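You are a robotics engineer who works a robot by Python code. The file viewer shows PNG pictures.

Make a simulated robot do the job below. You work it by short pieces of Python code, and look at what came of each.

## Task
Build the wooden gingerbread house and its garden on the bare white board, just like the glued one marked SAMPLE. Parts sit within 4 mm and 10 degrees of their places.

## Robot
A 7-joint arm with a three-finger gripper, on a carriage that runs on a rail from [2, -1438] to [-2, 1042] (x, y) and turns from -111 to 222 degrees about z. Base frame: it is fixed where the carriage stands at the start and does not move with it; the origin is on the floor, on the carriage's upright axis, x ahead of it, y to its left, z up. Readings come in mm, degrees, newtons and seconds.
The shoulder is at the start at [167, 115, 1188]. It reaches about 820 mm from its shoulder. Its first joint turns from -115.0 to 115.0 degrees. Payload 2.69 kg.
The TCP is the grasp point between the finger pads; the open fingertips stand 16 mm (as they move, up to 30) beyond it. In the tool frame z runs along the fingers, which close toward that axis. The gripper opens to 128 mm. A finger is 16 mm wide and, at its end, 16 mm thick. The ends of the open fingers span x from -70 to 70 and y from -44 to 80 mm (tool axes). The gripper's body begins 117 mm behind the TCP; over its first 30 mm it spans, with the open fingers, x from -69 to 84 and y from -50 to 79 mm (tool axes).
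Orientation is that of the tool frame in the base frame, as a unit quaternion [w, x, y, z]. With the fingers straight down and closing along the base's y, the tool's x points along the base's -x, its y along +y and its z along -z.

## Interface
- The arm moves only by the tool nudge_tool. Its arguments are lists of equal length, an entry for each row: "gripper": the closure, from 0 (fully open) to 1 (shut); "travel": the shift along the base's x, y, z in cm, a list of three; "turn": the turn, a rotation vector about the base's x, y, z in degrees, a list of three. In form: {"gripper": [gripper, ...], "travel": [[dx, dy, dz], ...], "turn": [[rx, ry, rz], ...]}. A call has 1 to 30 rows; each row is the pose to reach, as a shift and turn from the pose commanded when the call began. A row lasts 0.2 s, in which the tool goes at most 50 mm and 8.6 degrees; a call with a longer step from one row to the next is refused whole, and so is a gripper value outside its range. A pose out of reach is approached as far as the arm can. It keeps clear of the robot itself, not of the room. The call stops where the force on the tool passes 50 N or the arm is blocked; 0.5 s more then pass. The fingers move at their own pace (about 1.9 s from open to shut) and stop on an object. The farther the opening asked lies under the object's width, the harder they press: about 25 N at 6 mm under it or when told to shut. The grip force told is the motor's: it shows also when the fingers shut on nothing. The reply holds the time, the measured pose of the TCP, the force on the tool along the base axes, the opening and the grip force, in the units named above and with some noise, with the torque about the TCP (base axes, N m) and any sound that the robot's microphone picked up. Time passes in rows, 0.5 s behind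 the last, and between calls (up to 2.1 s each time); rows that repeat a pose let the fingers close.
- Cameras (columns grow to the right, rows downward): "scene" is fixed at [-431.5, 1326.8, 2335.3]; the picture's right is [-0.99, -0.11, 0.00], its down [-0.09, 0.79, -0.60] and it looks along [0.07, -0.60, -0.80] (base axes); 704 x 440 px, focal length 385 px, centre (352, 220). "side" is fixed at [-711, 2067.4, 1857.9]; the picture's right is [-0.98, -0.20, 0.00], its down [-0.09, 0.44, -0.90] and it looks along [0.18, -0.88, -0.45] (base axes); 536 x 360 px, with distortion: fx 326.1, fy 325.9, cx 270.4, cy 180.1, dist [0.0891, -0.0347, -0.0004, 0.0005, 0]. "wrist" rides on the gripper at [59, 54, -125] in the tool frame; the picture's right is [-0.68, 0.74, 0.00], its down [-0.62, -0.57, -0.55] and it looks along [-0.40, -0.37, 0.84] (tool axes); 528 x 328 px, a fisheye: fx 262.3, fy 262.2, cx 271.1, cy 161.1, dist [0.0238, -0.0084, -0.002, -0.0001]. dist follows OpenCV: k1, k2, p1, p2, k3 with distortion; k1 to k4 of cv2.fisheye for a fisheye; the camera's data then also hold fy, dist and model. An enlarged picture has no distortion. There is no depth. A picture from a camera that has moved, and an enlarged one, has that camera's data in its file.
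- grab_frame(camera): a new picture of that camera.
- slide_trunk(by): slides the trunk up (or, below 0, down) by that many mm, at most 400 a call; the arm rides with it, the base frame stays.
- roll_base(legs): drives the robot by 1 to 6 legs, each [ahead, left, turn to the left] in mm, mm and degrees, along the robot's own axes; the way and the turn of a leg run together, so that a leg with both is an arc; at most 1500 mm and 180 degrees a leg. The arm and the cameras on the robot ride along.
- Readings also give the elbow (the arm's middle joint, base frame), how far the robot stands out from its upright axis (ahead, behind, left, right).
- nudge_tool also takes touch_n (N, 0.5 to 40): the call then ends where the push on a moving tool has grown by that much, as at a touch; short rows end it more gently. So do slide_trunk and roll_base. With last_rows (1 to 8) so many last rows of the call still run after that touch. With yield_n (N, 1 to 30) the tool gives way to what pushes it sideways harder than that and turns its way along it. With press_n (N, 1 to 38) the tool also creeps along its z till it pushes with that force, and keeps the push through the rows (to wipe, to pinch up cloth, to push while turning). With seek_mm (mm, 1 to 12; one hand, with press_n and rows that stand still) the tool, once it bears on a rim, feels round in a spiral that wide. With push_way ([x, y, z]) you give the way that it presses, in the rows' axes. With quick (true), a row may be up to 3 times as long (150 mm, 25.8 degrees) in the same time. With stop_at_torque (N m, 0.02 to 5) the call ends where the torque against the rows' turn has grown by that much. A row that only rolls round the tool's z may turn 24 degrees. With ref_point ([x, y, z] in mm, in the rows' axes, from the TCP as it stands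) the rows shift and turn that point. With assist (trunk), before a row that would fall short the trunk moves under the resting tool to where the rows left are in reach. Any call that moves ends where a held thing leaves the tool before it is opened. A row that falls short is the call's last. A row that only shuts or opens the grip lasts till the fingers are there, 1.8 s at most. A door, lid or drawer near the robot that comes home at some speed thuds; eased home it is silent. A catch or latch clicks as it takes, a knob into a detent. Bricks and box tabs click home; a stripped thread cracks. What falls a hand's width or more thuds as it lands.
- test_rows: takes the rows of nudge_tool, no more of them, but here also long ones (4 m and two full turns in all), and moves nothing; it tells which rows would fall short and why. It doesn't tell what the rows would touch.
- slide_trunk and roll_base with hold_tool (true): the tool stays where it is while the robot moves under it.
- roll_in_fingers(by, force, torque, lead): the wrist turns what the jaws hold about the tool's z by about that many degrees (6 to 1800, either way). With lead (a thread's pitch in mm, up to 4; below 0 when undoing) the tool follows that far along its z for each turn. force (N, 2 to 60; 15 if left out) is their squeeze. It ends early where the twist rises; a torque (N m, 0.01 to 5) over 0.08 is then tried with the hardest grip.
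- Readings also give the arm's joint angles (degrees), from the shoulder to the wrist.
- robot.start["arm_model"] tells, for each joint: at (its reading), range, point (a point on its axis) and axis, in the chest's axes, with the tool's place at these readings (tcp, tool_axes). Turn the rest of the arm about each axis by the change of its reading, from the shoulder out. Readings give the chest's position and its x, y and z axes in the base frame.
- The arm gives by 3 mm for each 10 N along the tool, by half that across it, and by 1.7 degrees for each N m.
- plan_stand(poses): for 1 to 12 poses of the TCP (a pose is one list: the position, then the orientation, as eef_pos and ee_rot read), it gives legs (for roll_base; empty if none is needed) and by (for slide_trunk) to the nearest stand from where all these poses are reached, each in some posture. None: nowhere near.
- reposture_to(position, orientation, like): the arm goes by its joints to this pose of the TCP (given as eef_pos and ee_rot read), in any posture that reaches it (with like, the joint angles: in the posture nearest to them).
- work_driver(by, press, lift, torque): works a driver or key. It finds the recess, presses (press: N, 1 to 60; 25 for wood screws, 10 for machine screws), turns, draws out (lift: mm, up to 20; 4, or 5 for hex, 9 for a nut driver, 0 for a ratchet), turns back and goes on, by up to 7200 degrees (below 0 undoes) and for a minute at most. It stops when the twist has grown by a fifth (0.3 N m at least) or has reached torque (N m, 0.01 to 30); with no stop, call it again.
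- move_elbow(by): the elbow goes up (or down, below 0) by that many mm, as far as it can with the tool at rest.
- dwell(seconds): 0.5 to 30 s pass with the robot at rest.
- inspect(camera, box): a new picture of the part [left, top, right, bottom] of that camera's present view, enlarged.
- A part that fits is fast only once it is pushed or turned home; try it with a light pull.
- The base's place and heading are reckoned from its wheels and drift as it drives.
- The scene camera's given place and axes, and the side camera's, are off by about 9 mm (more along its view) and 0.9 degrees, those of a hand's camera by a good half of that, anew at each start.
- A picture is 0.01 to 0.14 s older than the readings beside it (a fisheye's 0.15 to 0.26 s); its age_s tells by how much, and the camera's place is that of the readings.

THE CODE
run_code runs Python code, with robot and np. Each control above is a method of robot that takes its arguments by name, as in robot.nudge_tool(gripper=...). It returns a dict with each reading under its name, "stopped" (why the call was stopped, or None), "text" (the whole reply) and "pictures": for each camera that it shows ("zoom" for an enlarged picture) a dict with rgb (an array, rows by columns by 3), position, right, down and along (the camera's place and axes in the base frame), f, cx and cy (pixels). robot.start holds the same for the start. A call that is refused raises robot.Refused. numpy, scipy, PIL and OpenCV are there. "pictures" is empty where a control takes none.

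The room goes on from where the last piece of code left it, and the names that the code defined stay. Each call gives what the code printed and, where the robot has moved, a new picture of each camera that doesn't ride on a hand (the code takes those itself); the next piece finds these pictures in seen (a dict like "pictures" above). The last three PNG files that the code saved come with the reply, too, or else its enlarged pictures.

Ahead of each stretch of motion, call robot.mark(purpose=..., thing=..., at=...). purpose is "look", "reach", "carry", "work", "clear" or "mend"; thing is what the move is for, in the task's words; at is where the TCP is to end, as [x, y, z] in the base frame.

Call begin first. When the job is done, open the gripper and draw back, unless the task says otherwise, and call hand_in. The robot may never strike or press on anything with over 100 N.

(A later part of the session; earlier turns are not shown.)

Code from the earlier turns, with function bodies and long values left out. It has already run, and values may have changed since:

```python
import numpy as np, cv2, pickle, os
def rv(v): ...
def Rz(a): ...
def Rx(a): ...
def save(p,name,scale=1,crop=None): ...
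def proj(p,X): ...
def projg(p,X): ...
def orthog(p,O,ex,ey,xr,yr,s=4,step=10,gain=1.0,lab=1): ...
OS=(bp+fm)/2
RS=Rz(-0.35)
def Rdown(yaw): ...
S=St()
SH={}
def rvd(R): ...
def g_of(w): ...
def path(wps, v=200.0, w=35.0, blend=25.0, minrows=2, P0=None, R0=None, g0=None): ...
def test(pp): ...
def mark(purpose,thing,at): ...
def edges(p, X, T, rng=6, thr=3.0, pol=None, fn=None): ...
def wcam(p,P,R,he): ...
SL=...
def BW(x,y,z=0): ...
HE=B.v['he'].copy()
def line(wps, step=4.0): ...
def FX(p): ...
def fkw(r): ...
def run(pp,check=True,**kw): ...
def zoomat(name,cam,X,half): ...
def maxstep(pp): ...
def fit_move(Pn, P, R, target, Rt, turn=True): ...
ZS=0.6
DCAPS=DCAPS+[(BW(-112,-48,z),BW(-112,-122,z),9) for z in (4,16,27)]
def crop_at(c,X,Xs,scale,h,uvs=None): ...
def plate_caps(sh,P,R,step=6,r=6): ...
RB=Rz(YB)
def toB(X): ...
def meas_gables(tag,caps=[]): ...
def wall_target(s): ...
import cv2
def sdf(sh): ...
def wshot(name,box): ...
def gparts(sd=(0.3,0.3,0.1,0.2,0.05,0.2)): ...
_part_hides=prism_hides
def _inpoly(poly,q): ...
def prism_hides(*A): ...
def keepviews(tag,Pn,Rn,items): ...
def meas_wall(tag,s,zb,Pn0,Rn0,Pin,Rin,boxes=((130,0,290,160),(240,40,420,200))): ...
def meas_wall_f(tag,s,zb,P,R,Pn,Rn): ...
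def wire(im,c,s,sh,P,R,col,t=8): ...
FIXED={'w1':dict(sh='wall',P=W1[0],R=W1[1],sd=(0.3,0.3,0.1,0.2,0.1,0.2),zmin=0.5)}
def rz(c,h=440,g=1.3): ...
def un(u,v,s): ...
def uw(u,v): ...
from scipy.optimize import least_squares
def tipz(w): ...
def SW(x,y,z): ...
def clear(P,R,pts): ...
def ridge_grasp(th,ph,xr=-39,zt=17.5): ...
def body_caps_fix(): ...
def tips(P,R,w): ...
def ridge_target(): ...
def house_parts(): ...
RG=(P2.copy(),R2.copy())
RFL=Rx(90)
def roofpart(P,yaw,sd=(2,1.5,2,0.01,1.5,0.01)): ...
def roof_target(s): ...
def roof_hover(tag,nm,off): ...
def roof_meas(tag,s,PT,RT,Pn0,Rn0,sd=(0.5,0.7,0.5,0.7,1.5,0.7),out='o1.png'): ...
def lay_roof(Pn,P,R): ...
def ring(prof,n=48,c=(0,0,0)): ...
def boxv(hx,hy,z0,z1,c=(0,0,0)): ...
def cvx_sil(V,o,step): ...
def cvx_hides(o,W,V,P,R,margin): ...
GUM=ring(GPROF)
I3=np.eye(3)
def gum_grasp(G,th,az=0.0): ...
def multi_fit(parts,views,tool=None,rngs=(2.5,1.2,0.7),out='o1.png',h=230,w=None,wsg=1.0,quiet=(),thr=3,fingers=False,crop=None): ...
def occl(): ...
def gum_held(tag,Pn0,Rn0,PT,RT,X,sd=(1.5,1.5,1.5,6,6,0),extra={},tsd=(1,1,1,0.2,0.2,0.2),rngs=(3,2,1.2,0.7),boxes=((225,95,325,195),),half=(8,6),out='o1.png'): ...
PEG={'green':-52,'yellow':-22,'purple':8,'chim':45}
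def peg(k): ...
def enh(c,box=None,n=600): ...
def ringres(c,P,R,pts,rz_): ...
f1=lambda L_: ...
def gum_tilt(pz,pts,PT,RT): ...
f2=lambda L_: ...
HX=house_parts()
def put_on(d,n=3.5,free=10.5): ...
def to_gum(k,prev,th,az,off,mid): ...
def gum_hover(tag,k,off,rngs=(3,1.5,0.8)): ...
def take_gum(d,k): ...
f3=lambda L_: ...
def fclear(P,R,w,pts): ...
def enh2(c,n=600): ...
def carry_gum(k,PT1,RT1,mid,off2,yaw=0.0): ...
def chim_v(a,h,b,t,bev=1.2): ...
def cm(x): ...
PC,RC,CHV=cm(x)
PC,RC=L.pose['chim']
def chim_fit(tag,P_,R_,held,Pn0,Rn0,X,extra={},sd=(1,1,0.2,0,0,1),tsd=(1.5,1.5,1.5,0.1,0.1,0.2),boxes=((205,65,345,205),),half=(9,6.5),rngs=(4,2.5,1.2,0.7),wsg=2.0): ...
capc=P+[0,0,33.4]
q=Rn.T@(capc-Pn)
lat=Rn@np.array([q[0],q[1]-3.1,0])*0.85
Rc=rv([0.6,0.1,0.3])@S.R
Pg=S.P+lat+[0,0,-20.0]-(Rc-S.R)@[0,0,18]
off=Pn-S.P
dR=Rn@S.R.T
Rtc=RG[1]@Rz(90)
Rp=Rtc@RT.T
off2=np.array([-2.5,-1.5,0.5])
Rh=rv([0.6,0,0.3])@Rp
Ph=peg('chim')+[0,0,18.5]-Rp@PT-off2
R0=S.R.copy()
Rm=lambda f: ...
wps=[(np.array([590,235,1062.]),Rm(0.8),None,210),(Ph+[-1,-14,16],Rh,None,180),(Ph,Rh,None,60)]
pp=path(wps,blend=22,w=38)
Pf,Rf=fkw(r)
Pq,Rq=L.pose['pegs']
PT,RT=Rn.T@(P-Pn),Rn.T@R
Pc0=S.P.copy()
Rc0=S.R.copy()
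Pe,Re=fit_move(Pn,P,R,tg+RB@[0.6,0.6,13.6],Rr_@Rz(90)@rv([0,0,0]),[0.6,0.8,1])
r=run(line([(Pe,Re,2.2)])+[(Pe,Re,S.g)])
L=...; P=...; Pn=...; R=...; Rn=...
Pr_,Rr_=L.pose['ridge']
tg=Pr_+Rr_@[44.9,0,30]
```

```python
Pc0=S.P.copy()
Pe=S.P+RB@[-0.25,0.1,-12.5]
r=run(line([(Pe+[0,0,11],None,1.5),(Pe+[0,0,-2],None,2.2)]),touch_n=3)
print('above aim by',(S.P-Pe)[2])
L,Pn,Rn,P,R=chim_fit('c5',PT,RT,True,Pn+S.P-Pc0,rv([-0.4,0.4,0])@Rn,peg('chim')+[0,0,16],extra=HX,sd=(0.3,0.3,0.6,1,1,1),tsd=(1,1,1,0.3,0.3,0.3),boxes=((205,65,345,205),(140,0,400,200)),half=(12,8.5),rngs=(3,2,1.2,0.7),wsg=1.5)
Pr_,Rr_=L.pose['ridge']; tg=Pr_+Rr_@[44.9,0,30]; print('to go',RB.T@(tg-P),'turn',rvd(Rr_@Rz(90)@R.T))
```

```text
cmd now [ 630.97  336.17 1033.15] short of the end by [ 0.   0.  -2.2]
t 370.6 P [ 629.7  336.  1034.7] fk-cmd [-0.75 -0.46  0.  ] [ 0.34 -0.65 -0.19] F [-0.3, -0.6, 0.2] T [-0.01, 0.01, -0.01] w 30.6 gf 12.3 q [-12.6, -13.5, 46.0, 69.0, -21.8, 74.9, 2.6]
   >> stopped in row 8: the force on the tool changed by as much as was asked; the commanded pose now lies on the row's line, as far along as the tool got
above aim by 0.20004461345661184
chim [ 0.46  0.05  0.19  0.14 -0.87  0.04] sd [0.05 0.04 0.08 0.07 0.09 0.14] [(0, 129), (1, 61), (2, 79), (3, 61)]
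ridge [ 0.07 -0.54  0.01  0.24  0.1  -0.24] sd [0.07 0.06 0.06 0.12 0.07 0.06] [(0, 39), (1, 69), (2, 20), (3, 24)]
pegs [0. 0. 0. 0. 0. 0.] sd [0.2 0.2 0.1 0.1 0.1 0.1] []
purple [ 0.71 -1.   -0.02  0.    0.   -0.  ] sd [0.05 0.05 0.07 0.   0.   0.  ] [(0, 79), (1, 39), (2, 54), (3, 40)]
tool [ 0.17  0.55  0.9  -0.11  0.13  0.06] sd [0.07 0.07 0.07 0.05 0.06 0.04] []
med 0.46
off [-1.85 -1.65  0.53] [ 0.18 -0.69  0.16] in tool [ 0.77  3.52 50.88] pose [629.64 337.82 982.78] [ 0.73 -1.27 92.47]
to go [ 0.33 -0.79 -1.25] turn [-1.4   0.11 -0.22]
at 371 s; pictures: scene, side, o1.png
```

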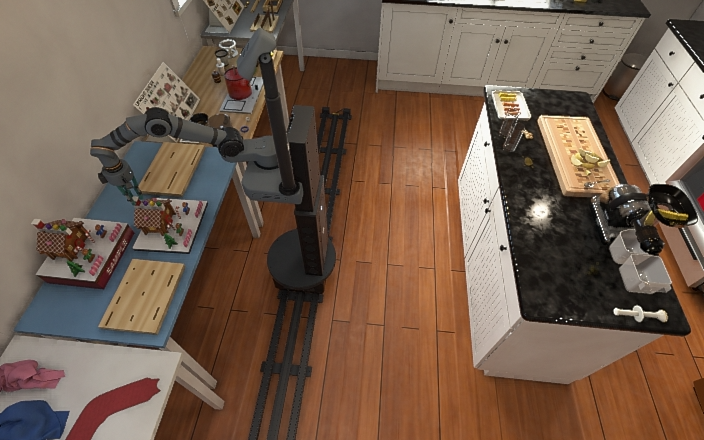

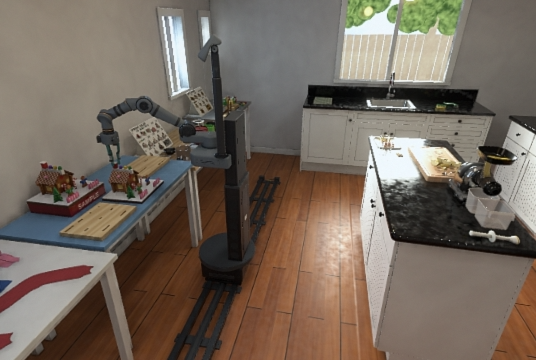

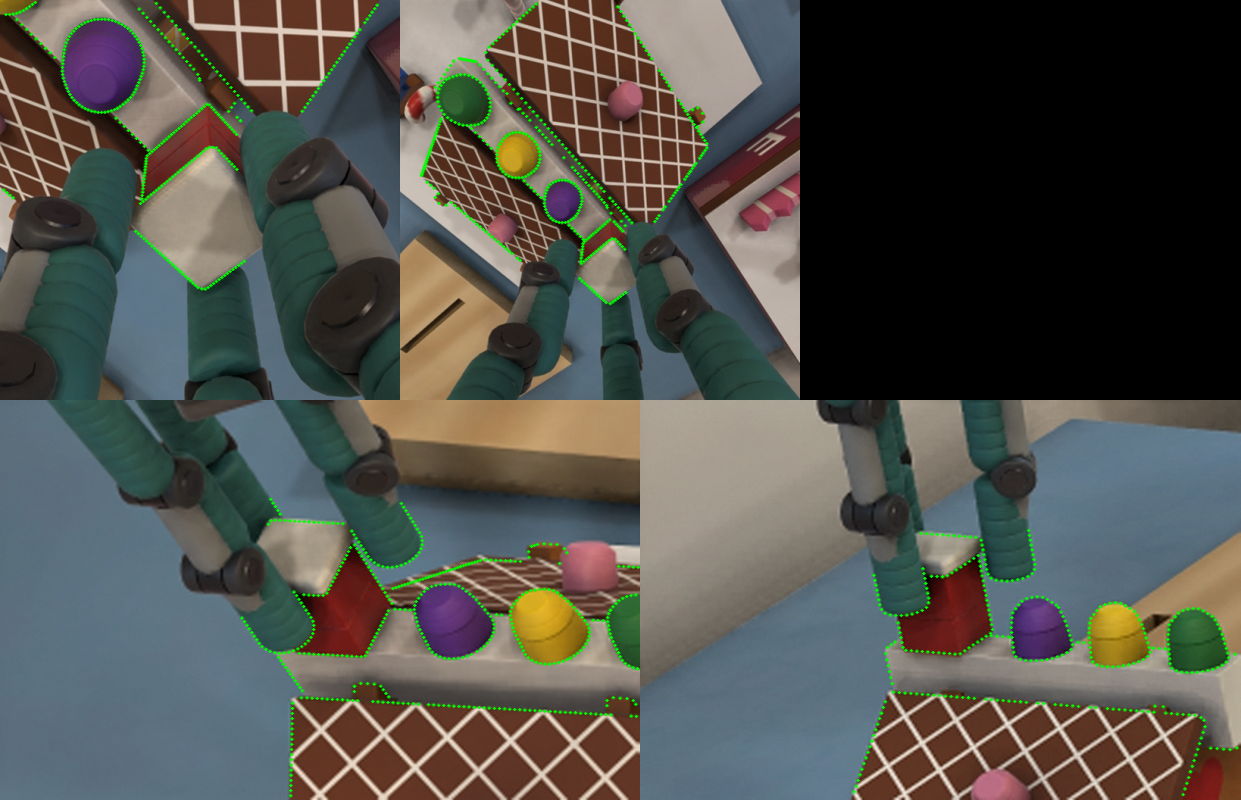

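```python
P0=S.P.copy(); R0=S.R.copy()
Pend=np.array([500,130,1130.])
pp=[(P0,R0,g_of(42))]+path([(P0+[0,0,45],None,g_of(42),100),(P0+[-30,-50,75],None,g_of(60),200),(Pend,None,0.0,200)],g0=g_of(42),blend=20)
print(len(pp),maxstep(pp),test(pp))
mark('clear','chimney',Pend)
r=run(pp)
a=zoomat('fin1','scene',BW(0,0,70),46); b=zoomat('fin2','scene',SW(0,0,70),46)
save(np.hstack([rz(a,520,1.25),rz(b,520,1.25)]),'o1.png')
a=zoomat('fin3','side',BW(0,0,70),35); b=zoomat('fin4','side',SW(0,0,70),40)
save(np.hstack([rz(a,520,1.25),rz(b,520,1.25)]),'o2.png')
```

```text
12 (np.float64(35.8), np.float64(0.0)) every row is in reach
t 373.7 P [ 499.   130.3 1131.7] fk-cmd [-2.21 -0.73 -0.02] [ 0.35 -0.85  0.05] F [0.0, 0.0, -0.6] T [-0.03, 0.02, 0.02] w 128.0 gf 0.0 q [6.1, -15.6, 4.1, 114.2, -19.8, 70.4, -12.9]
at 374 s; pictures: scene, side, o1.png, o2.png
```

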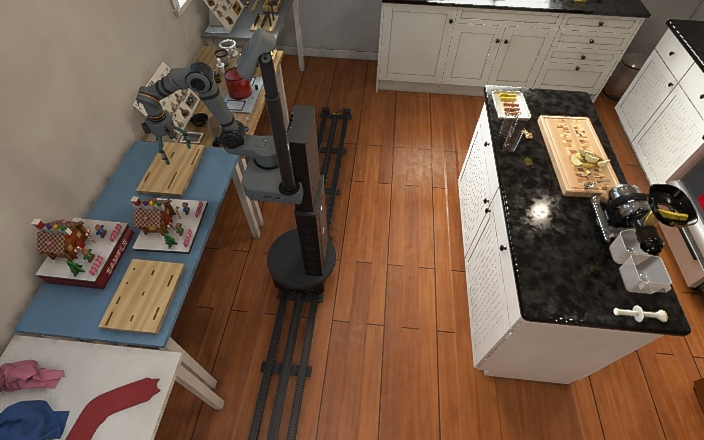

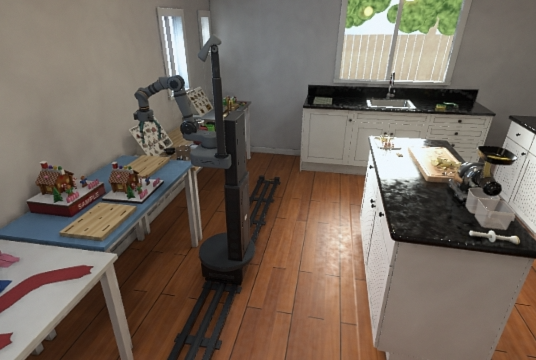

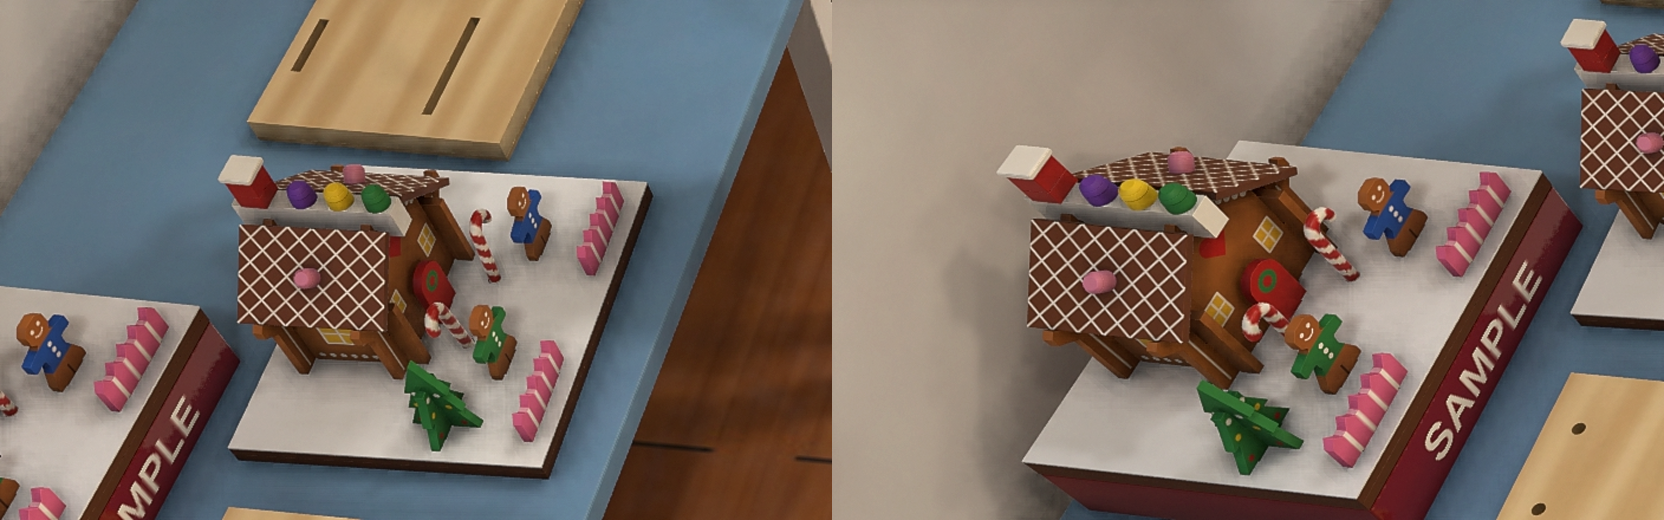

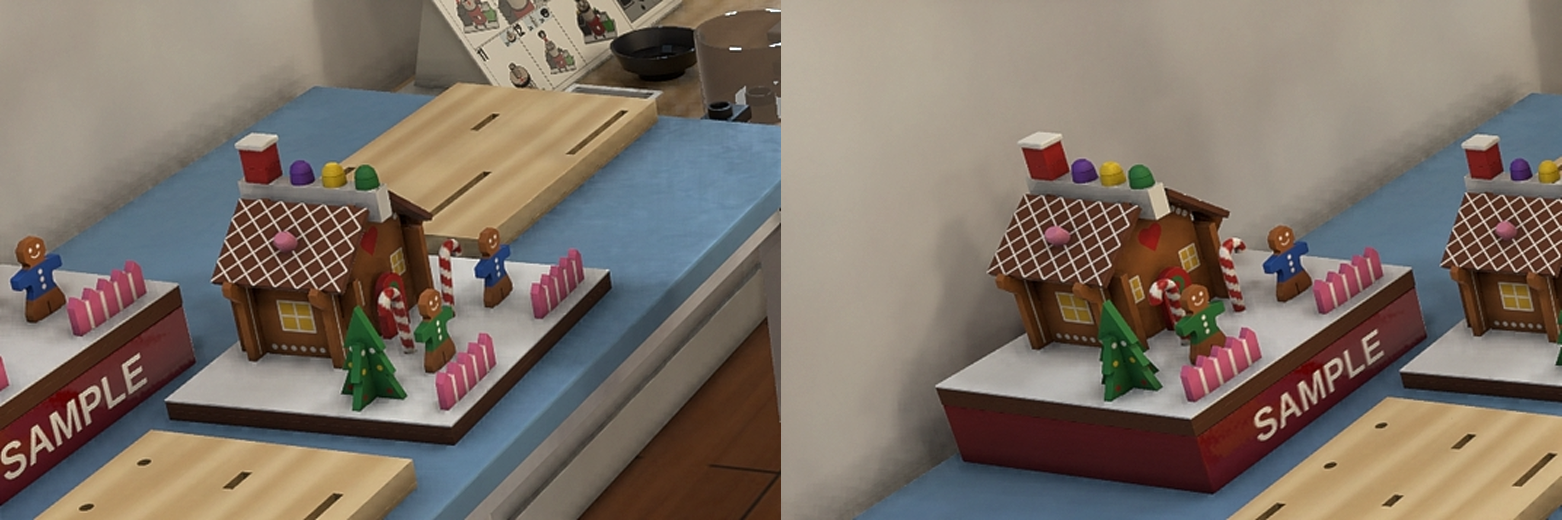

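```python
DC0=list(DCAPS)
def nominal(Wf,Rb):
    R90=Rb@Rz(90); q={}
    sdp=(1.5,1.5,1.5,1.5,1.5,1.5)
    q['gf']=dict(sh='gf',P=Wf(15,0,ZS),R=R90,zmin=0.5); q['gb']=dict(sh='gb',P=Wf(95,0,ZS),R=R90,zmin=0.5)
    q['wL']=dict(sh='wall',P=Wf(55,55,ZS),R=Rb,zmin=0.5); q['wR']=dict(sh='wall',P=Wf(55,-55,ZS),R=Rb,zmin=0.5)
    q['ridge']=dict(sh='ridge',P=Wf(55,0,112.4),R=Rb,t=18,zc=15)
    for n,s in(('roofL',1),('roofR',-1)): q[n]=dict(sh='roof',P=Wf(55,47.4*s,102.6),R=Rb@Rx(-40*s)@RFL,t=6,zc=0)
    for n in('green','yellow','purple'): q['g_'+n]=dict(cvx=[GUM],P=Wf(55+PEG[n],0,142.4),R=Rb)
    q['chim']=dict(cvx=CHV,P=Wf(100,0,142.4),R=Rb,zc=20)
    for n,k in(('manG','green'),('manB','blue')): q[n]=dict(sh='man',P=Wf(*SL[k][:2],ZS),R=R90,zmin=0.5)
    for n in('fp','fm'): q[n]=dict(sh='fence',P=Wf(*SL[n][:2],ZS),R=R90,zmin=0.5,zc=15)
    q['treeA']=dict(sh='treeA',P=Wf(*SL['tree'][:2],ZS),R=R90,zmin=0.5); q['treeB']=dict(sh='treeB',P=Wf(*SL['tree'][:2],ZS),R=Rb,zmin=0.5)
    for v in q.values(): v['sd']=sdp
    return q
res_={}
for tag,Wf,Rb in(('mine',BW,RB),('samp',lambda x,y,z: OS+RS@np.array([x,y,z-1.2]),RS)):
    DCAPS[:]=[(Wf(*toB(a)),Wf(*toB(b)),r_) for a,b,r_ in DC0[:]] if tag=='samp' else DC0
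    vs=[(zoomat('F'+tag+c+str(i),c,Wf(*X),hf),'f') for i,(c,X,hf) in enumerate((('scene',(55,0,95),26),('scene',(-65,15,30),32),('side',(55,0,95),20),('side',(-60,15,35),22)))]
    q=nominal(Wf,Rb)
    if tag=='samp':   # find the sample's origin first
        L=multi_fit({k:dict({kk:vv for kk,vv in v.items() if kk!='sd'},held=True,P=v['P']-OS) for k,v in q.items()},[(p,'o') for p,_ in vs],(OS,I3,(5,5,5,0.2,0.2,1)),rngs=(5,3,1.5,0.8),out=None)
        O2,R2_=L.tool; Wf=lambda x,y,z: O2+R2_@RS@np.array([x,y,z-1.2]); Rb=R2_@RS; q=nominal(Wf,Rb)
    L=multi_fit(q,vs,None,rngs=(2.5,1.5,0.8),out='o1.png' if tag=='mine' else 'o2.png',h=220,quiet=tuple(q))
    res_[tag]={k:(Rb.T@(L.pose[k][0]+L.pose[k][1]@[0,0,0 if 'roof' in k else 12]-Wf(0,0,0)),Rb.T@L.pose[k][1]) for k in q}
DCAPS[:]=DC0
for k in res_['mine']:
    a,b=res_['mine'][k],res_['samp'][k]; print(k.ljust(9),a[0].round(1),'diff',(a[0]-b[0]).round(1),'deg',np.linalg.norm(rvd(a[1]@b[1].T)).round(1))
```

```text
med 0.41
tool [ 3.16 -1.3   0.41 -0.24 -0.26 -0.43] sd [0.07 0.05 0.05 0.02 0.02 0.02] []
med 0.57
med 0.39
gf        [14.6  0.8 13.1] diff [-0.5  0.7  1. ] deg 0.1
gb        [94.9  0.7 12.4] diff [0.4 0.4 0.3] deg 0.2
wL        [54.1 55.7 13.9] diff [0.1 0.5 1.7] deg 2.9
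wR        [ 54.9 -54.9  13.2] diff [-0.8 -0.7  0.8] deg 1.5
ridge     [ 55.1  -0.1 124.3] diff [0.  0.1 0.2] deg 0.2
roofL     [ 54.2  47.9 102.9] diff [-0.7  0.3  0.2] deg 0.3
roofR     [ 55.4 -47.2 103.2] diff [0.8 0.4 0.3] deg 1.1
g_green   [  3.3  -0.9 153.9] diff [-0.2 -0.5  0. ] deg 0.5
g_yellow  [ 33.8  -1.  153.9] diff [-0.  -0.4  0.3] deg 1.6
g_purple  [ 63.9  -0.9 153.9] diff [ 0.5 -0.5  0.1] deg 1.4
chim      [ 99.5   0.4 155.6] diff [-0.4  0.3  0.6] deg 1.0
manG      [-68.   50.   12.6] diff [ 0.5  0.2 -0.5] deg 0.8
manB      [-58.  -75.   12.6] diff [-0.  -0.1  0.2] deg 0.1
fp        [-112.    85.    12.6] diff [-0. -0.  0.] deg 0.0
fm        [-112.   -85.    12.6] diff [-0. -0.  0.] deg 0.0
treeA     [-40.  113.   12.6] diff [-0.  0.  0.] deg 0.0
treeB     [-39.3 113.3  14.9] diff [ 1.8  0.2 -0.7] deg 1.4
at 374 s; pictures: o1.png, o2.png
```

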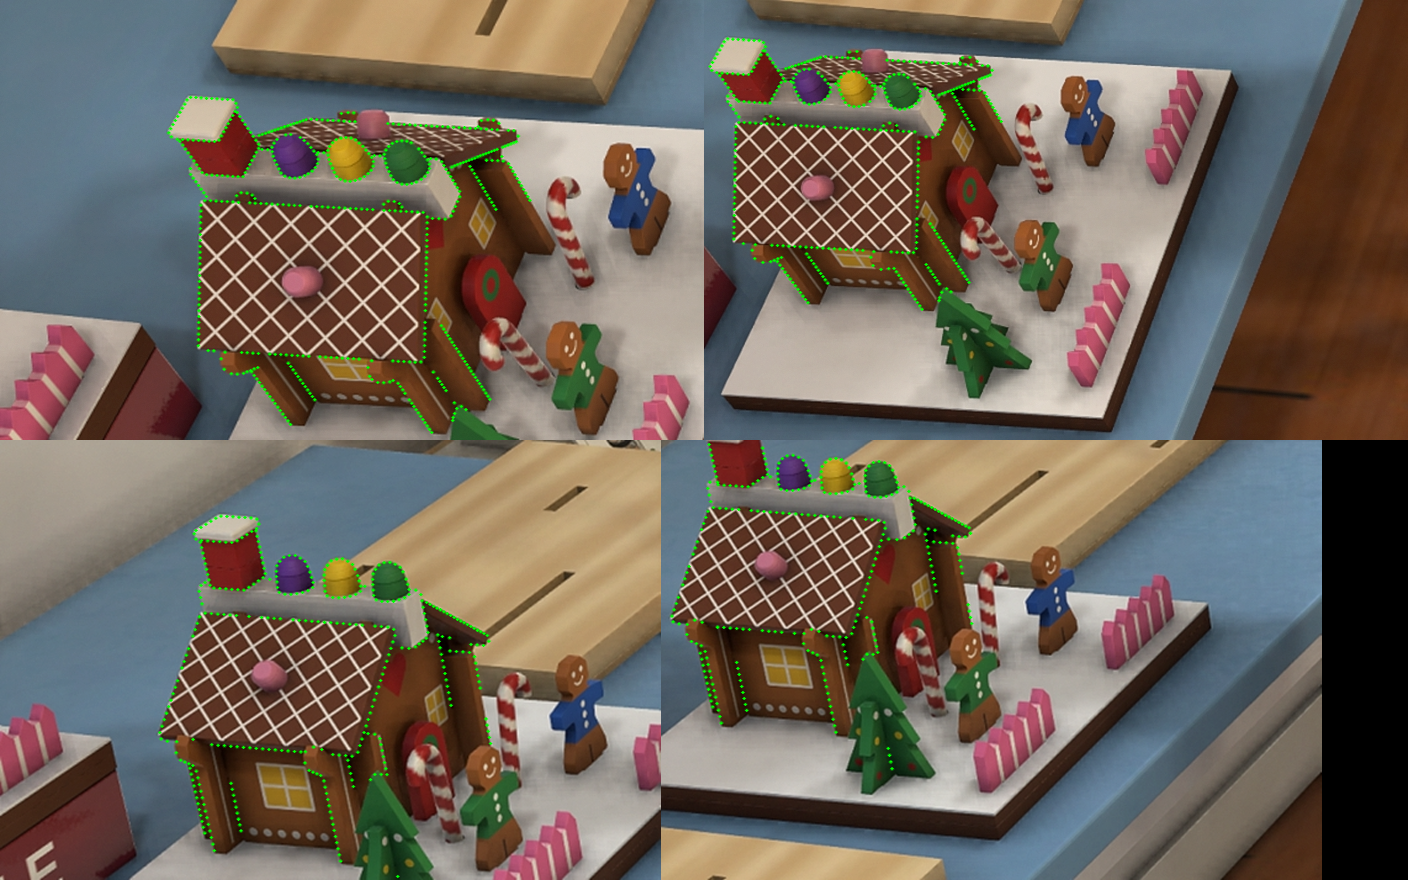

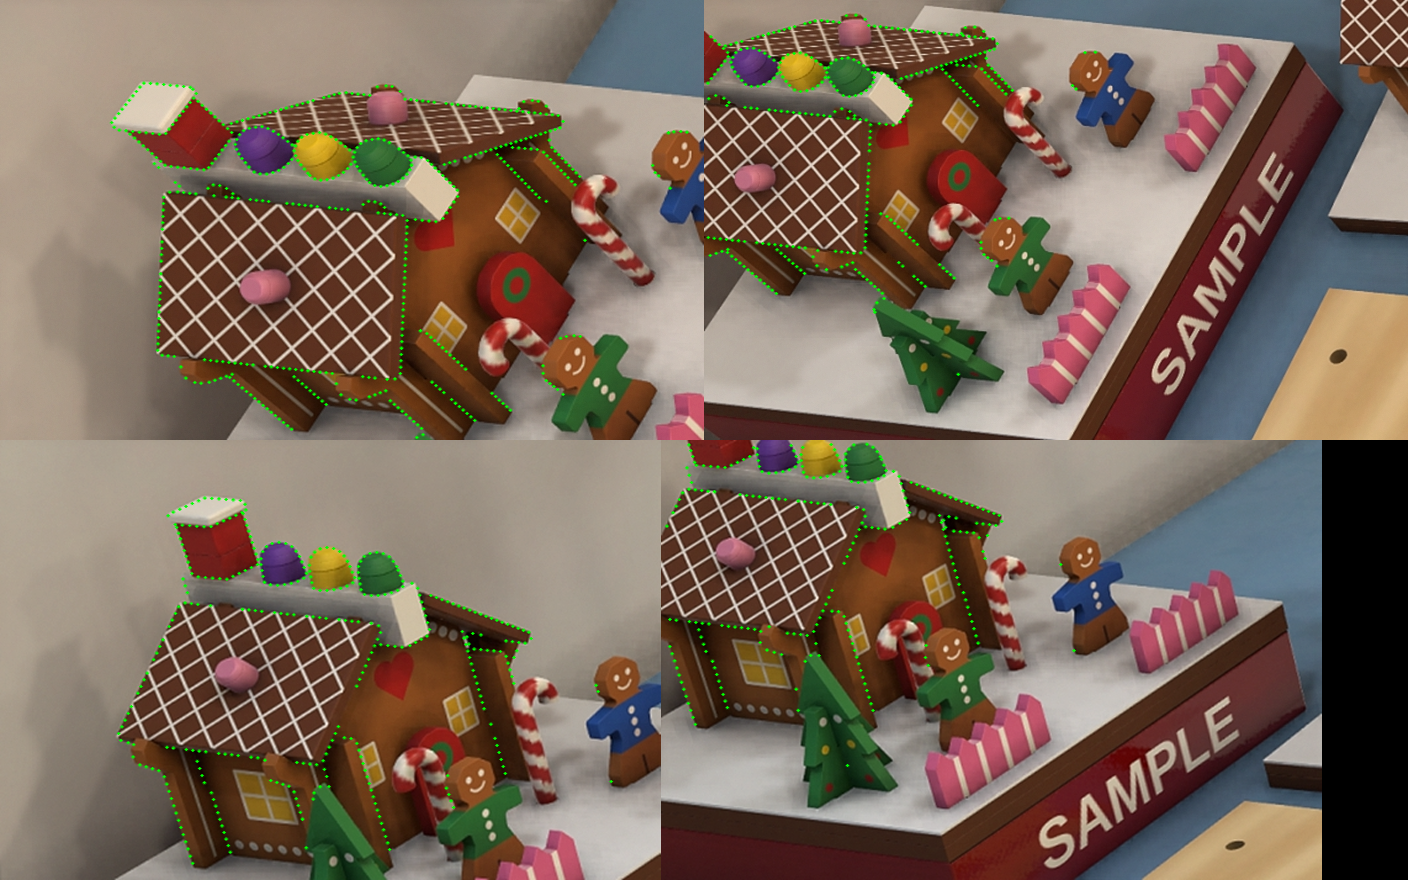

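```python
DCAPS[:]=[]
WS=lambda x,y,z: O2+R2_@RS@np.array([x,y,z-1.2]); RSm=R2_@RS
res2={}; rows_=[]
for tag,Wf,Rb in(('mine',BW,RB),('samp',WS,RSm)):
    vs=[(zoomat('G'+tag+c+str(i),c,Wf(*X),hf),'f') for i,(c,X,hf) in enumerate((('scene',(-65,70,30),20),('scene',(-65,-60,30),20),('side',(-65,70,35),15),('side',(-65,-60,35),15)))]
    q=nominal(Wf,Rb)
    for k in q:
        if k not in('manG','manB','fp','fm','treeA','treeB'): q[k].pop('sd'); q[k]['nofit']=True
    L=multi_fit(q,vs,None,rngs=(2.5,1.5,0.8),out='o1.png' if tag=='mine' else None,h=200,quiet=tuple(q))
    res2[tag]={k:(Rb.T@(L.pose[k][0]+L.pose[k][1]@[0,0,15]-Wf(0,0,0)),Rb.T@L.pose[k][1],sum(len(X) for i,kk,X,*_ in L.M if kk==k)) for k in q if 'sd' in q[k]}
    cs2=[zoomat('K'+tag+c,c,Wf(-20,0,40),17 if c=='scene' else 12) for c in('scene','side')]
    rows_.append(np.hstack([orthog(c,Wf(x,0,0),-Rb[:,1],Rb[:,2],(-70,70) if x<-10 else (-28,28),(-5,80),4,gain=1.3) for x in(-30,-2) for c in cs2]))
DCAPS[:]=DC0
for k in res2['mine']:
    a,b=res2['mine'][k],res2['samp'][k]; print(k.ljust(7),a[0].round(1),'diff',(a[0]-b[0]).round(1),'deg',np.linalg.norm(rvd(a[1]@b[1].T)).round(1),a[2],b[2])
save(np.vstack(rows_),'o2.png')
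```

```text
med 0.47
med 0.31
manG    [-67.6  50.2  15.7] diff [ 0.9 -0.2 -0.6] deg 0.4 231 215
manB    [-57.6 -74.6  15.5] diff [0.5 0.2 0.1] deg 0.2 177 174
fp      [-112.4   85.9   15.8] diff [ 0.2  0.6 -0.6] deg 0.6 157 147
fm      [-111.9  -85.3   15.3] diff [-0.  -0.3  0. ] deg 0.8 160 125
treeA   [-40.8 113.3  15.7] diff [-0.  -0.2 -0.7] deg 1.5 104 96
treeB   [-40.9 113.3  17.1] diff [ 0.2 -0.1 -1.1] deg 1.5 215 129
at 374 s; pictures: o1.png, o2.png
```

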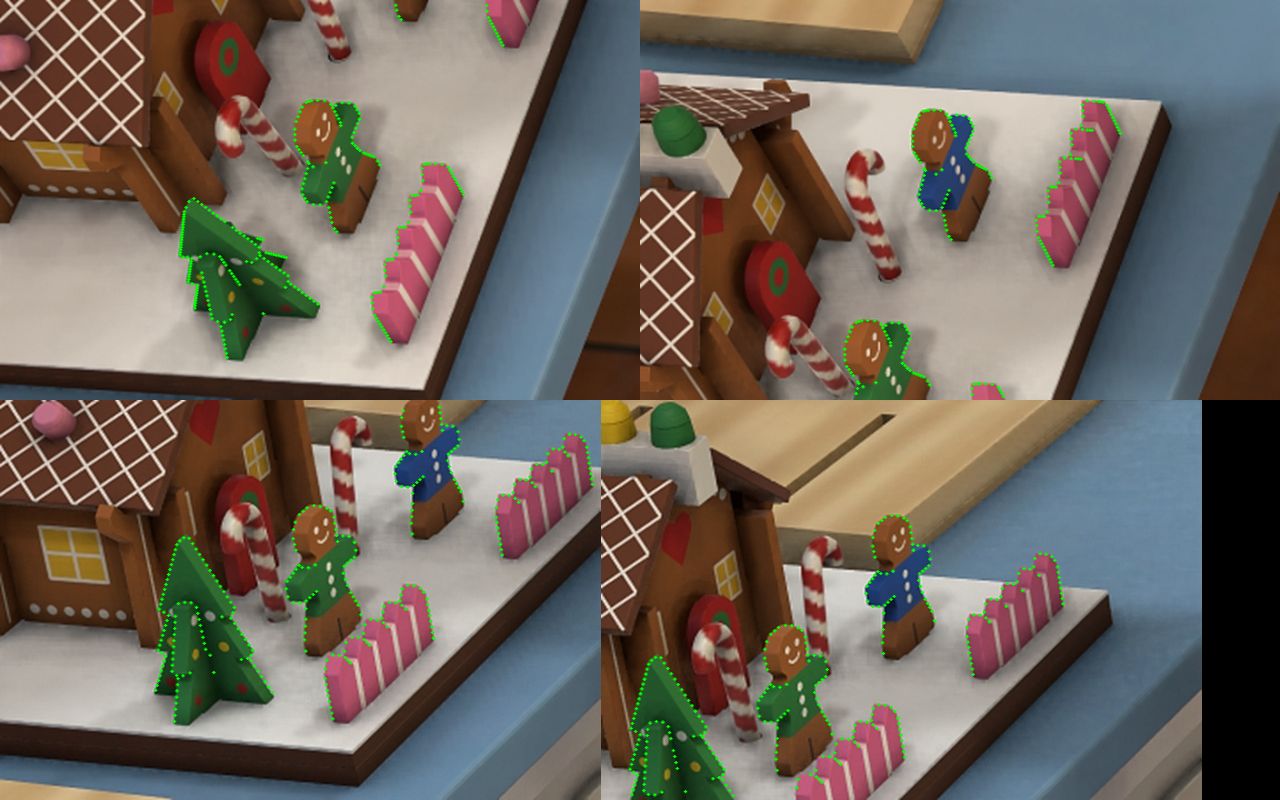

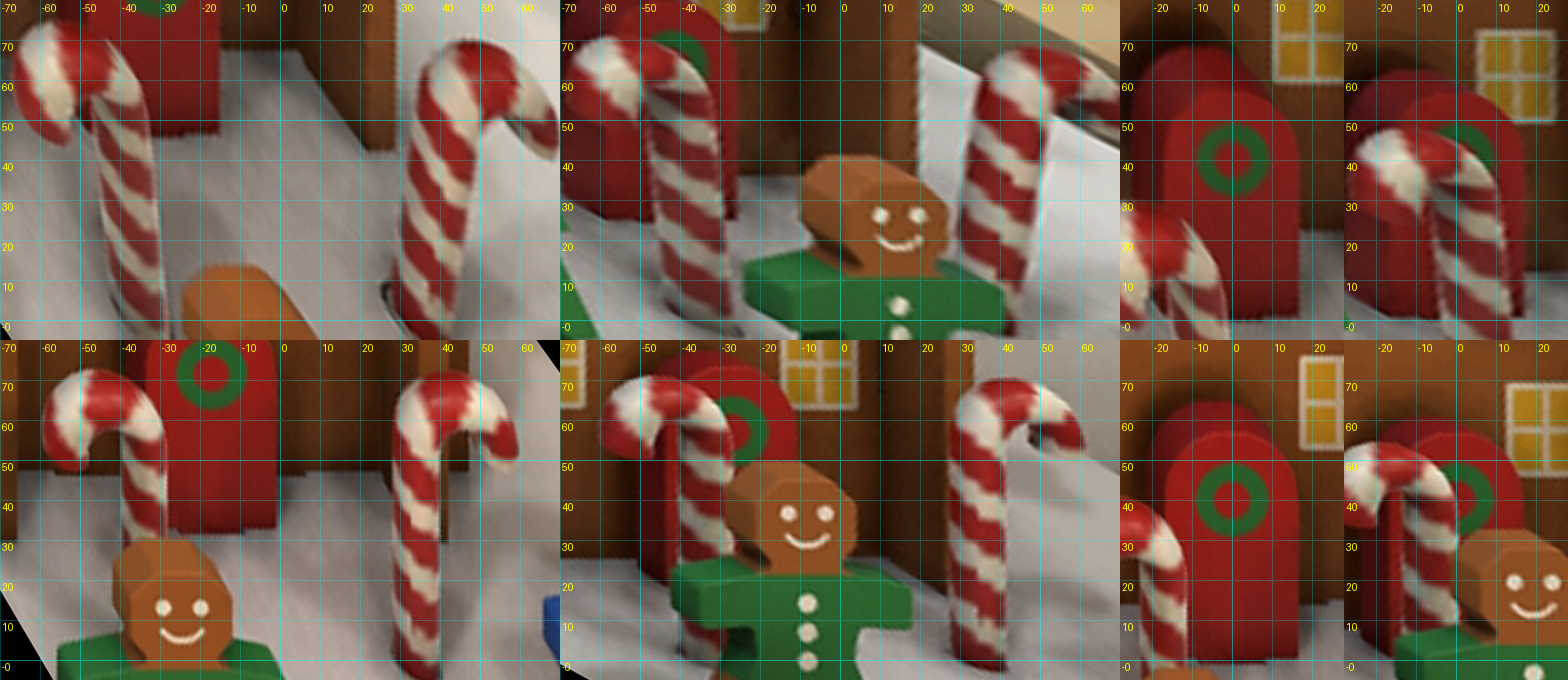

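```python
def cane_line(h,Rc,ext):
    pts=[np.array([0,0,z]) for z in np.linspace(3,h,22)]
    pts+=[np.array([Rc-Rc*np.cos(a),0,h+Rc*np.sin(a)]) for a in np.linspace(0,np.pi,16)[1:]]
    pts+=[np.array([2*Rc,0,h-ext*f]) for f in(0.5,1)]
    return np.array(pts)
def cane_fit(views,P0,R0,x0,free_shape,occ=(),rngs=(4,3,2,1.2,0.8),sdp=(0.6,0.6,1.5,8,8,10)):
    # x: pose(6), h, Rc, r
    x=np.array(x0,float)
    def geo(x):
        C=cane_line(x[6],x[7],1.0); T=np.gradient(C,axis=0); T/=np.linalg.norm(T,axis=1)[:,None]
        R=R0@rv(x[3:6]); return P0+R0@x[:3]+C@R.T,T@R.T
    def sil(x,c):
        C,T=geo(x); d=C-c['position']; d/=np.linalg.norm(d,axis=1)[:,None]; n=np.cross(T,d); sn=np.linalg.norm(n,axis=1); n/=sn[:,None]
        return np.vstack([C+n*x[8],C-n*x[8]]),np.vstack([T,T]),np.r_[sn,sn]
    for rng in rngs:
        M=[]
        for c in views:
            W,T,sn=sil(x,c); C,_=geo(x); o=c['position']; sc=c['f']/np.linalg.norm(P0-o)
            d=(W-o)/np.linalg.norm(W-o,axis=1)[:,None]
            dist=np.linalg.norm(np.cross((C-o)[None],d[:,None]),axis=2).min(1)
            k=(dist>x[8]-0.25)&(sn>0.35)&((W-o)@c['along']>20)
            for q in occ: k&=~_part_hides(o,W,q['sh'],q['P'],q['R'],q.get('t',8),1.0)
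            ok,m,nn=edges(c,W,T,rng=max(2,rng*sc),thr=4); k&=ok
            M.append((c,k,m[k],nn[k],sc))
        def rr(v):
            o=[((proj(c,sil(v,c)[0][k])-m)*nn).sum(1)/max(0.6,0.2*sc) for c,k,m,nn,sc in M if k.any()]
            return np.r_[np.concatenate(o),v[:6]/np.array(sdp),(v[6:]-x0[6:])/(2.0 if free_shape else 1e-3)]
        o=least_squares(rr,x,loss='cauchy',f_scale=max(1,rng)); x=o.x
    cov=np.linalg.inv(o.jac.T@o.jac); print(x.round(2),'sd',np.sqrt(np.diag(cov))[:6].round(2),[int(k.sum()) for c,k,*_ in M],np.median(np.abs(o.fun)).round(2))
    ims=[crop_at(c,geo(x)[0][16],[[w] for w in sil(x,c)[0][k]],min(4,280/sc/85),140) for c,k,m,nn,sc in M if k.sum()>3]
    return x,np.hstack(ims)
def frames(Wf,Rb): return {s:(Wf(-30,34*s,0),Rb@Rz(90*s)) for s in(1,-1)}
vsS=[FX(SH[n]) for n in('Ksampscene','Ksampside')]
occS=[v for k,v in nominal(WS,RSm).items() if 'sh' in v]; ims=[]
for s,(P_,R_) in frames(WS,RSm).items():
    xs,im=cane_fit(vsS,P_,R_,np.array([0,0,0,0,0,0,55,10,4.7]),True,occS,sdp=(0.7,0.7,0.05,0.2,0.2,0.5)); ims.append(im)
save(np.hstack(ims),'o1.png')
```

```text
[ 0.16  1.09  0.    0.69  0.04 -0.16 55.46  9.9   5.13] sd [0.23 0.36 0.05 0.32 0.2  0.49] [47, 51] 0.39
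[-0.1  -0.39  0.    0.03  0.    0.17 55.34  9.8   4.88] sd [0.2  0.25 0.05 0.17 0.15 0.52] [69, 70] 0.8
at 374 s; pictures: o1.png
```

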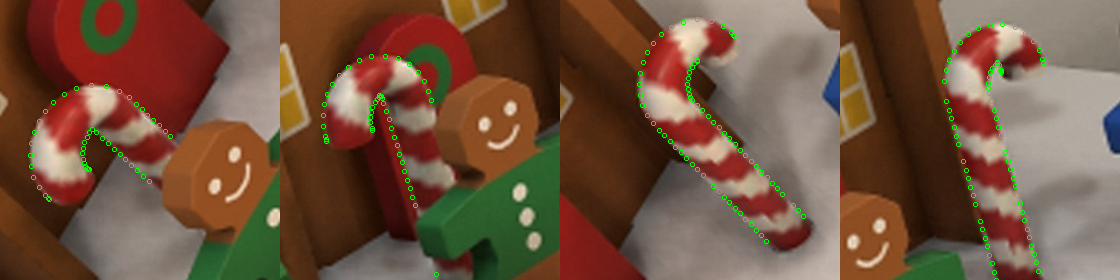

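```python
def reg(names,off_,extra={}):
    p=SH[names[0]]; parts={k:{kk:vv for kk,vv in v.items() if kk!='sd'} for k,v in {**gparts(),**{k:FIXED[k] for k in('w1','w2','ridge','roofA','roofB')},**extra}.items()}
    L=multi_fit(parts,[(SH[n],'w') for n in names],(p['Pc']+off_,p['Rc'],(1.5,1.5,1.5,0.4,0.4,0.4)),rngs=(3,2,1.2,0.7),out=None,w=p['w'])
    return L.cams
cw1=reg(['rb4a','rb4b'],np.array([-1.42,-2.14,-0.03]))
full=wshot('fw',None); c=wcam(full,S.P+[-4,-1.5,1],S.R,HE); u=projg(c,BW(-10,0,60))[0]; print(u)
save(np.hstack([rz(full,400)]+[rz(c,400) for c in cw1]),'o2.png')
vsM=[FX(SH[n]) for n in('Kminescene','Kmineside')]
occM=[v for k,v in nominal(BW,RB).items() if 'sh' in v]; ims=[]; CF={}
for s,(P_,R_) in frames(BW,RB).items():
    x,im=cane_fit(vsM+cw1,P_,R_,np.array([0,0,0,0,4,0,55.4,9.85,5.0]),False,occM); ims.append(im); CF[s]=x
    Rq=rv(x[3:6]); print(s,'tilt',np.degrees(np.arccos(Rq[2,2])).round(1),'total',np.linalg.norm(x[3:6]).round(1),'shift at z=0,30,55',[(x[:3]+Rq@[0,0,z]-[0,0,z]).round(1) for z in(0,30,55)])
W_=max(a.shape[1] for a in ims); save(np.vstack([np.pad(a,((0,0),(0,W_-a.shape[1]),(0,0))) for a in ims]),'o1.png')
```

```text
tool [-0.15  1.43 -0.14 -0.6   0.08  0.52] sd [0.02 0.07 0.05 0.05 0.02 0.02] []
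med 0.46
[398.95  -6.01]
[ 0.7  -0.07  0.41  0.37  5.21 -0.11 55.4   9.85  5.  ] sd [0.19 0.13 0.14 0.15 0.23 0.26] [56, 63, 0, 37] 0.59
1 tilt 5.2 total 5.2 shift at z=0,30,55 [array([ 0.7, -0.1,  0.4]), array([ 3.4, -0.3,  0.3]), array([ 5.7, -0.4,  0.2])]
[ 0.01 -0.18 -0.01  1.83  6.27  0.28 55.4   9.85  5.  ] sd [0.19 0.07 0.16 0.11 0.27 0.31] [61, 50, 60, 35] 0.86
-1 tilt 6.5 total 6.5 shift at z=0,30,55 [array([ 0. , -0.2, -0. ]), array([ 3.3, -1.1, -0.2]), array([ 6. , -1.9, -0.4])]
at 374 s; pictures: o2.png, o1.png
```

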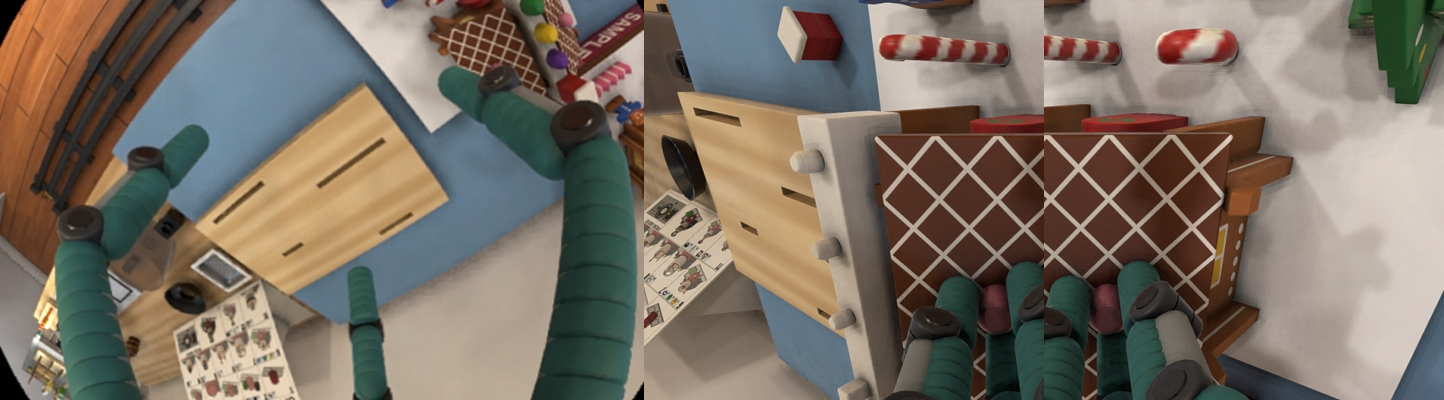

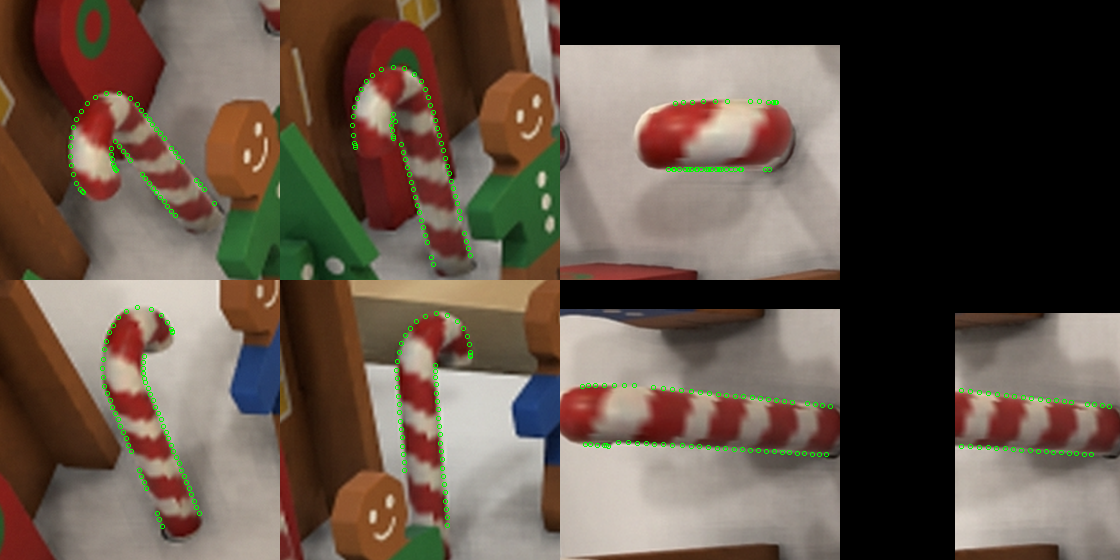

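```python
ks=list(SH); print(len(ks)); print(ks[:330])
```

```text
459
['start', 'a0', 'a0z', 'sc_roof', 'sc_hand1', 'si_hand1', 'a1', 'a1z', 'a1L', 'a1F', 'a1R', 'sc_hand2', 'si_hand2', 'd1', 'd1s', 'd2', 'd2z', 'd2s', 'd2R', 'd2L', 'd2T', 'd2sc', 'd2si', 'd2c', 'd2c2', 'd2s2', 'd3', 'd3s', 'd3R', 'd3T', 'd3L', 'c1', 'c1z', 'c1A', 'c1B', 'c1C', 'c2z', 'c3z', 'c3s', 'c3A', 'c3B', 'c3C', 'c3s2', 'c4z', 'c5z', 'c6z', 'c6s', 'c7', 'c7A', 'c7B', 'c7C', 'c7z', 'c7sc', 'c7si', 'c8z', 'c8s', 'c9z', 'c9s', 'c9c', 'c9', 'c9_0', 'c9_1', 'c9_2', 'c9_3', 'c10z', 'c11z', 'c11s', 'e1', 'e1z', 'e1s', 'e1c', 'e1_0', 'e1_1', 'e1_2', 'e2z', 'e3z', 'e4A', 'e4B', 'e4C', 'e4z', 'e4sc', 'e4si', 'f1', 'f2', 'f3', 'f4', 'g1z', 'g1', 'g1_0', 'g1_1', 'g1y', 'g2z', 'g2', 'g2_0', 'g2_1', 'g2a', 'g2b', 'g3z', 'g3', 'g3_0', 'g3_1', 'g4z', 'g5z', 'g5', 'g5_0', 'g5_1', 'g5_2', 'g5a', 'g5b', 'g5y', 'g6z0', 'g6A', 'g6B', 'g6C', 'g6z', 'g6sc', 'g6si', 'g7z', 'g7s', 'h1z', 'h1s', 'h1c', 'h1', 'h1_0', 'h1_1', 'h1_2', 'h1_3', 'h2z', 'h2s', 'tmp1', 'tmp2', 'i1', 'i2z', 'i2', 'i2_0', 'i2_1', 'i2_2', 'i2scene', 'i2side', 'i3z', 'i3s', 'j1', 'j1c', 'j1s', 'j2z', 'j2', 'j2_0', 'j2_1', 'j2_2', 'j2scene', 'j2side', 'j2c2', 'j3z', 'j3s', 'j4c', 'j4s', 'k1', 'k2z', 'k2', 'k2_0', 'k2_1', 'k2_2', 'k2_3', 'k2scene', 'k2side', 'k3z', 'k3s', 'l1', 'l2z', 'l2', 'l2_0', 'l2_1', 'l2_2', 'l2scene', 'l2side', 'l2a', 'l2b', 'l2c', 'l2d', 'l3s', 'm1', 'm2z', 'm2', 'm2_0', 'm2_1', 'm2_2', 'm2_3', 'm2scene', 'm2side', 'm3s', 'n1', 'n2z', 'n2', 'n2_0', 'n2side', 'n2a', 'n2b', 'n2c', 'n3z', 'o1c', 'o1s', 'o1g', 'o2a', 'o2b', 'o2c', 'o2d', 't', 'o3', 'p1', 'p2', 'gb1z', 'gb1', 'gb1_0', 'gb1_1', 'gb1_2', 'gb1scene', 'gb1side', 'gb2scene', 'gb2side', 'gf0', 'gf1', 'gf1scene', 'gf1side', 'gf2z', 'gf2', 'gf2_0', 'gf2_1', 'gf2_2', 'gf2_3',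 'gf2scene', 'gf2side', 'gf3scene', 'gf3side', 'gf4scene', 'gf4side', 'w10', 'g1gfscene', 'g1gfside', 'g1gbscene', 'g1gbside', 'w11a', 'w11b', 'w11scene', 'w11side', 'kv1full', 'kv1ridge', 'kv1purple', 'kv1yellow', 'kv1green', 'kv1chim', 'kv1roofA', 'kv1roofB', 'w12w0', 'w12w1', 'w12scene', 'w12side', 'w13scene', 'w13side', 'w14', 'w15scene', 'w15side', 'w20', 'kv2full', 'kv2roofA', 'kv2roofB', 'kv2chim', 'g2scene', 'g2side', 'w21a', 'w21b', 'w21scene', 'w21side', 'w22scene', 'w22side', 'kv3full', 'kv3chim', 'w23scene', 'w23side', 'w25scene', 'w25side', 'rs', 'rd', 's1', 's2', 'h0', 'h1scene', 'h1side', 'kv4full', 'kv4yellow', 'kv4green', 'kv4purple', 'r1', 'r1s', 'r2s', 'r2', 'r2d', 'r3', 'r3s', 'r4', 'r4s', 'r4d', 'r5', 'r5s', 'r6', 'r6s', 'r7', 'r7scene', 'r7side', 'r8scene', 'r8side', 'ra', 'rb', 'rb2', 'ra1a', 'ra1b', 'ra1s', 'ra1d', 'kv5full', 'kv5roofB', 'kv5chim', 'ra2a', 'ra2b', 'ra2s', 'ra2d', 'ra3a', 'ra3b', 'ra3scene', 'ra3side', 'ra3u', 'ra4a']
at 374 s; pictures: none, as the robot has not moved
```

```python
ns=['c1z','c2z','c3s','c7sc','c7si','c8s','c9s','c9z','c11s','e1z','e4sc','e4si','g1z','g5z','g6sc','g6si','g7s','h1s']
t_=[cv2.putText(cv2.resize(rz(SH[n],260,1.4),(300,260)),n,(5,20),0,0.7,(255,255,0),2) for n in ns]
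save(np.vstack([np.hstack(t_[i:i+6]) for i in(0,6,12)]),'o1.png')
```

```text
at 374 s; pictures: o1.png
```

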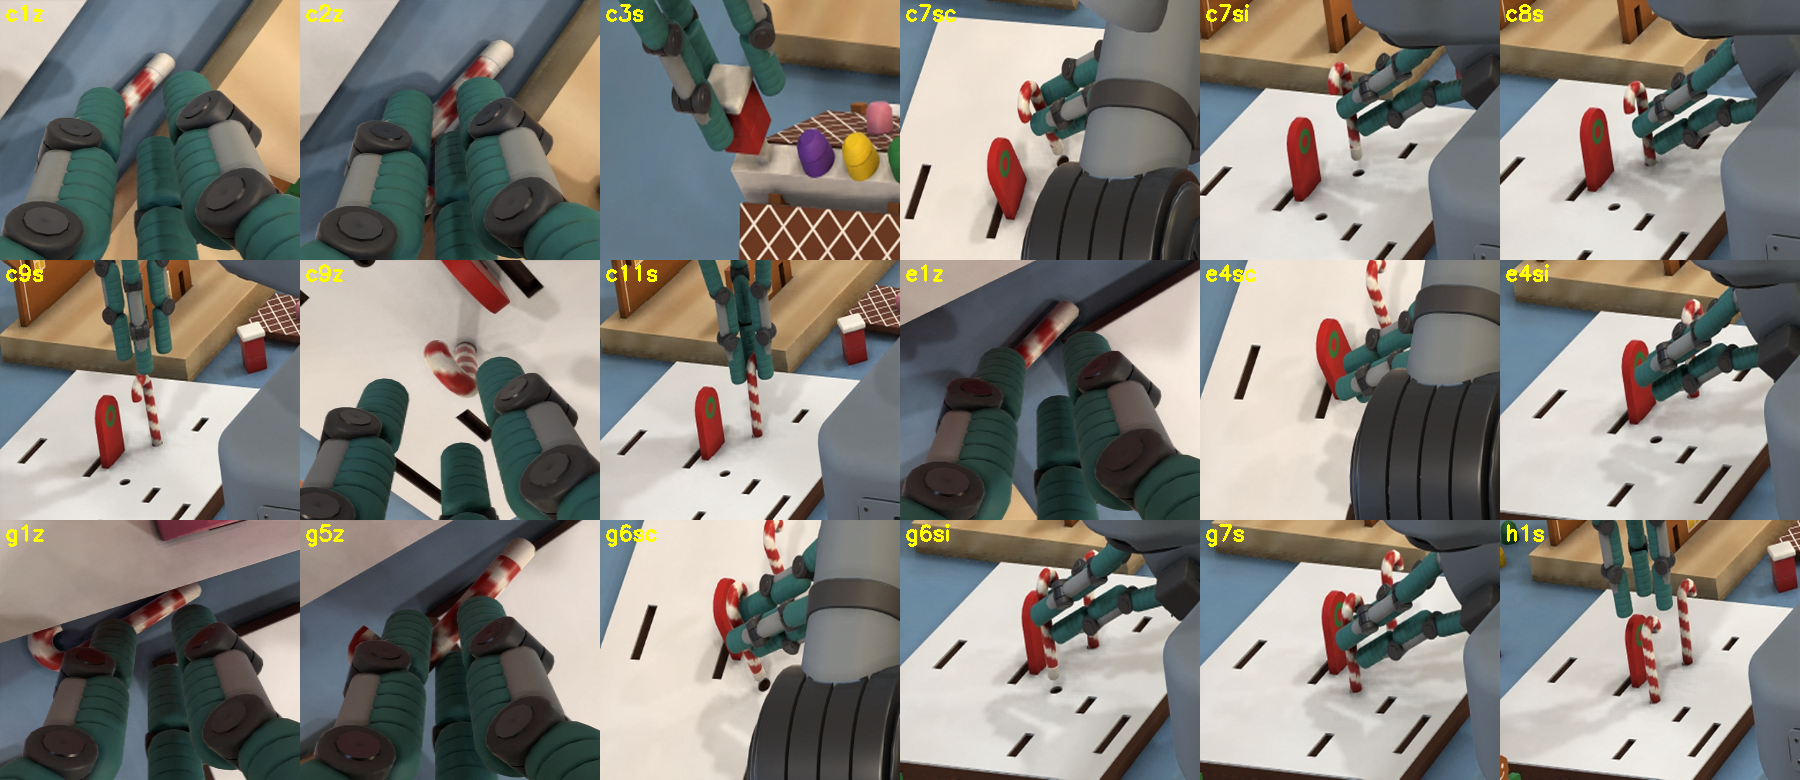

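Request:
hand_in()

```text
Handed in.
```

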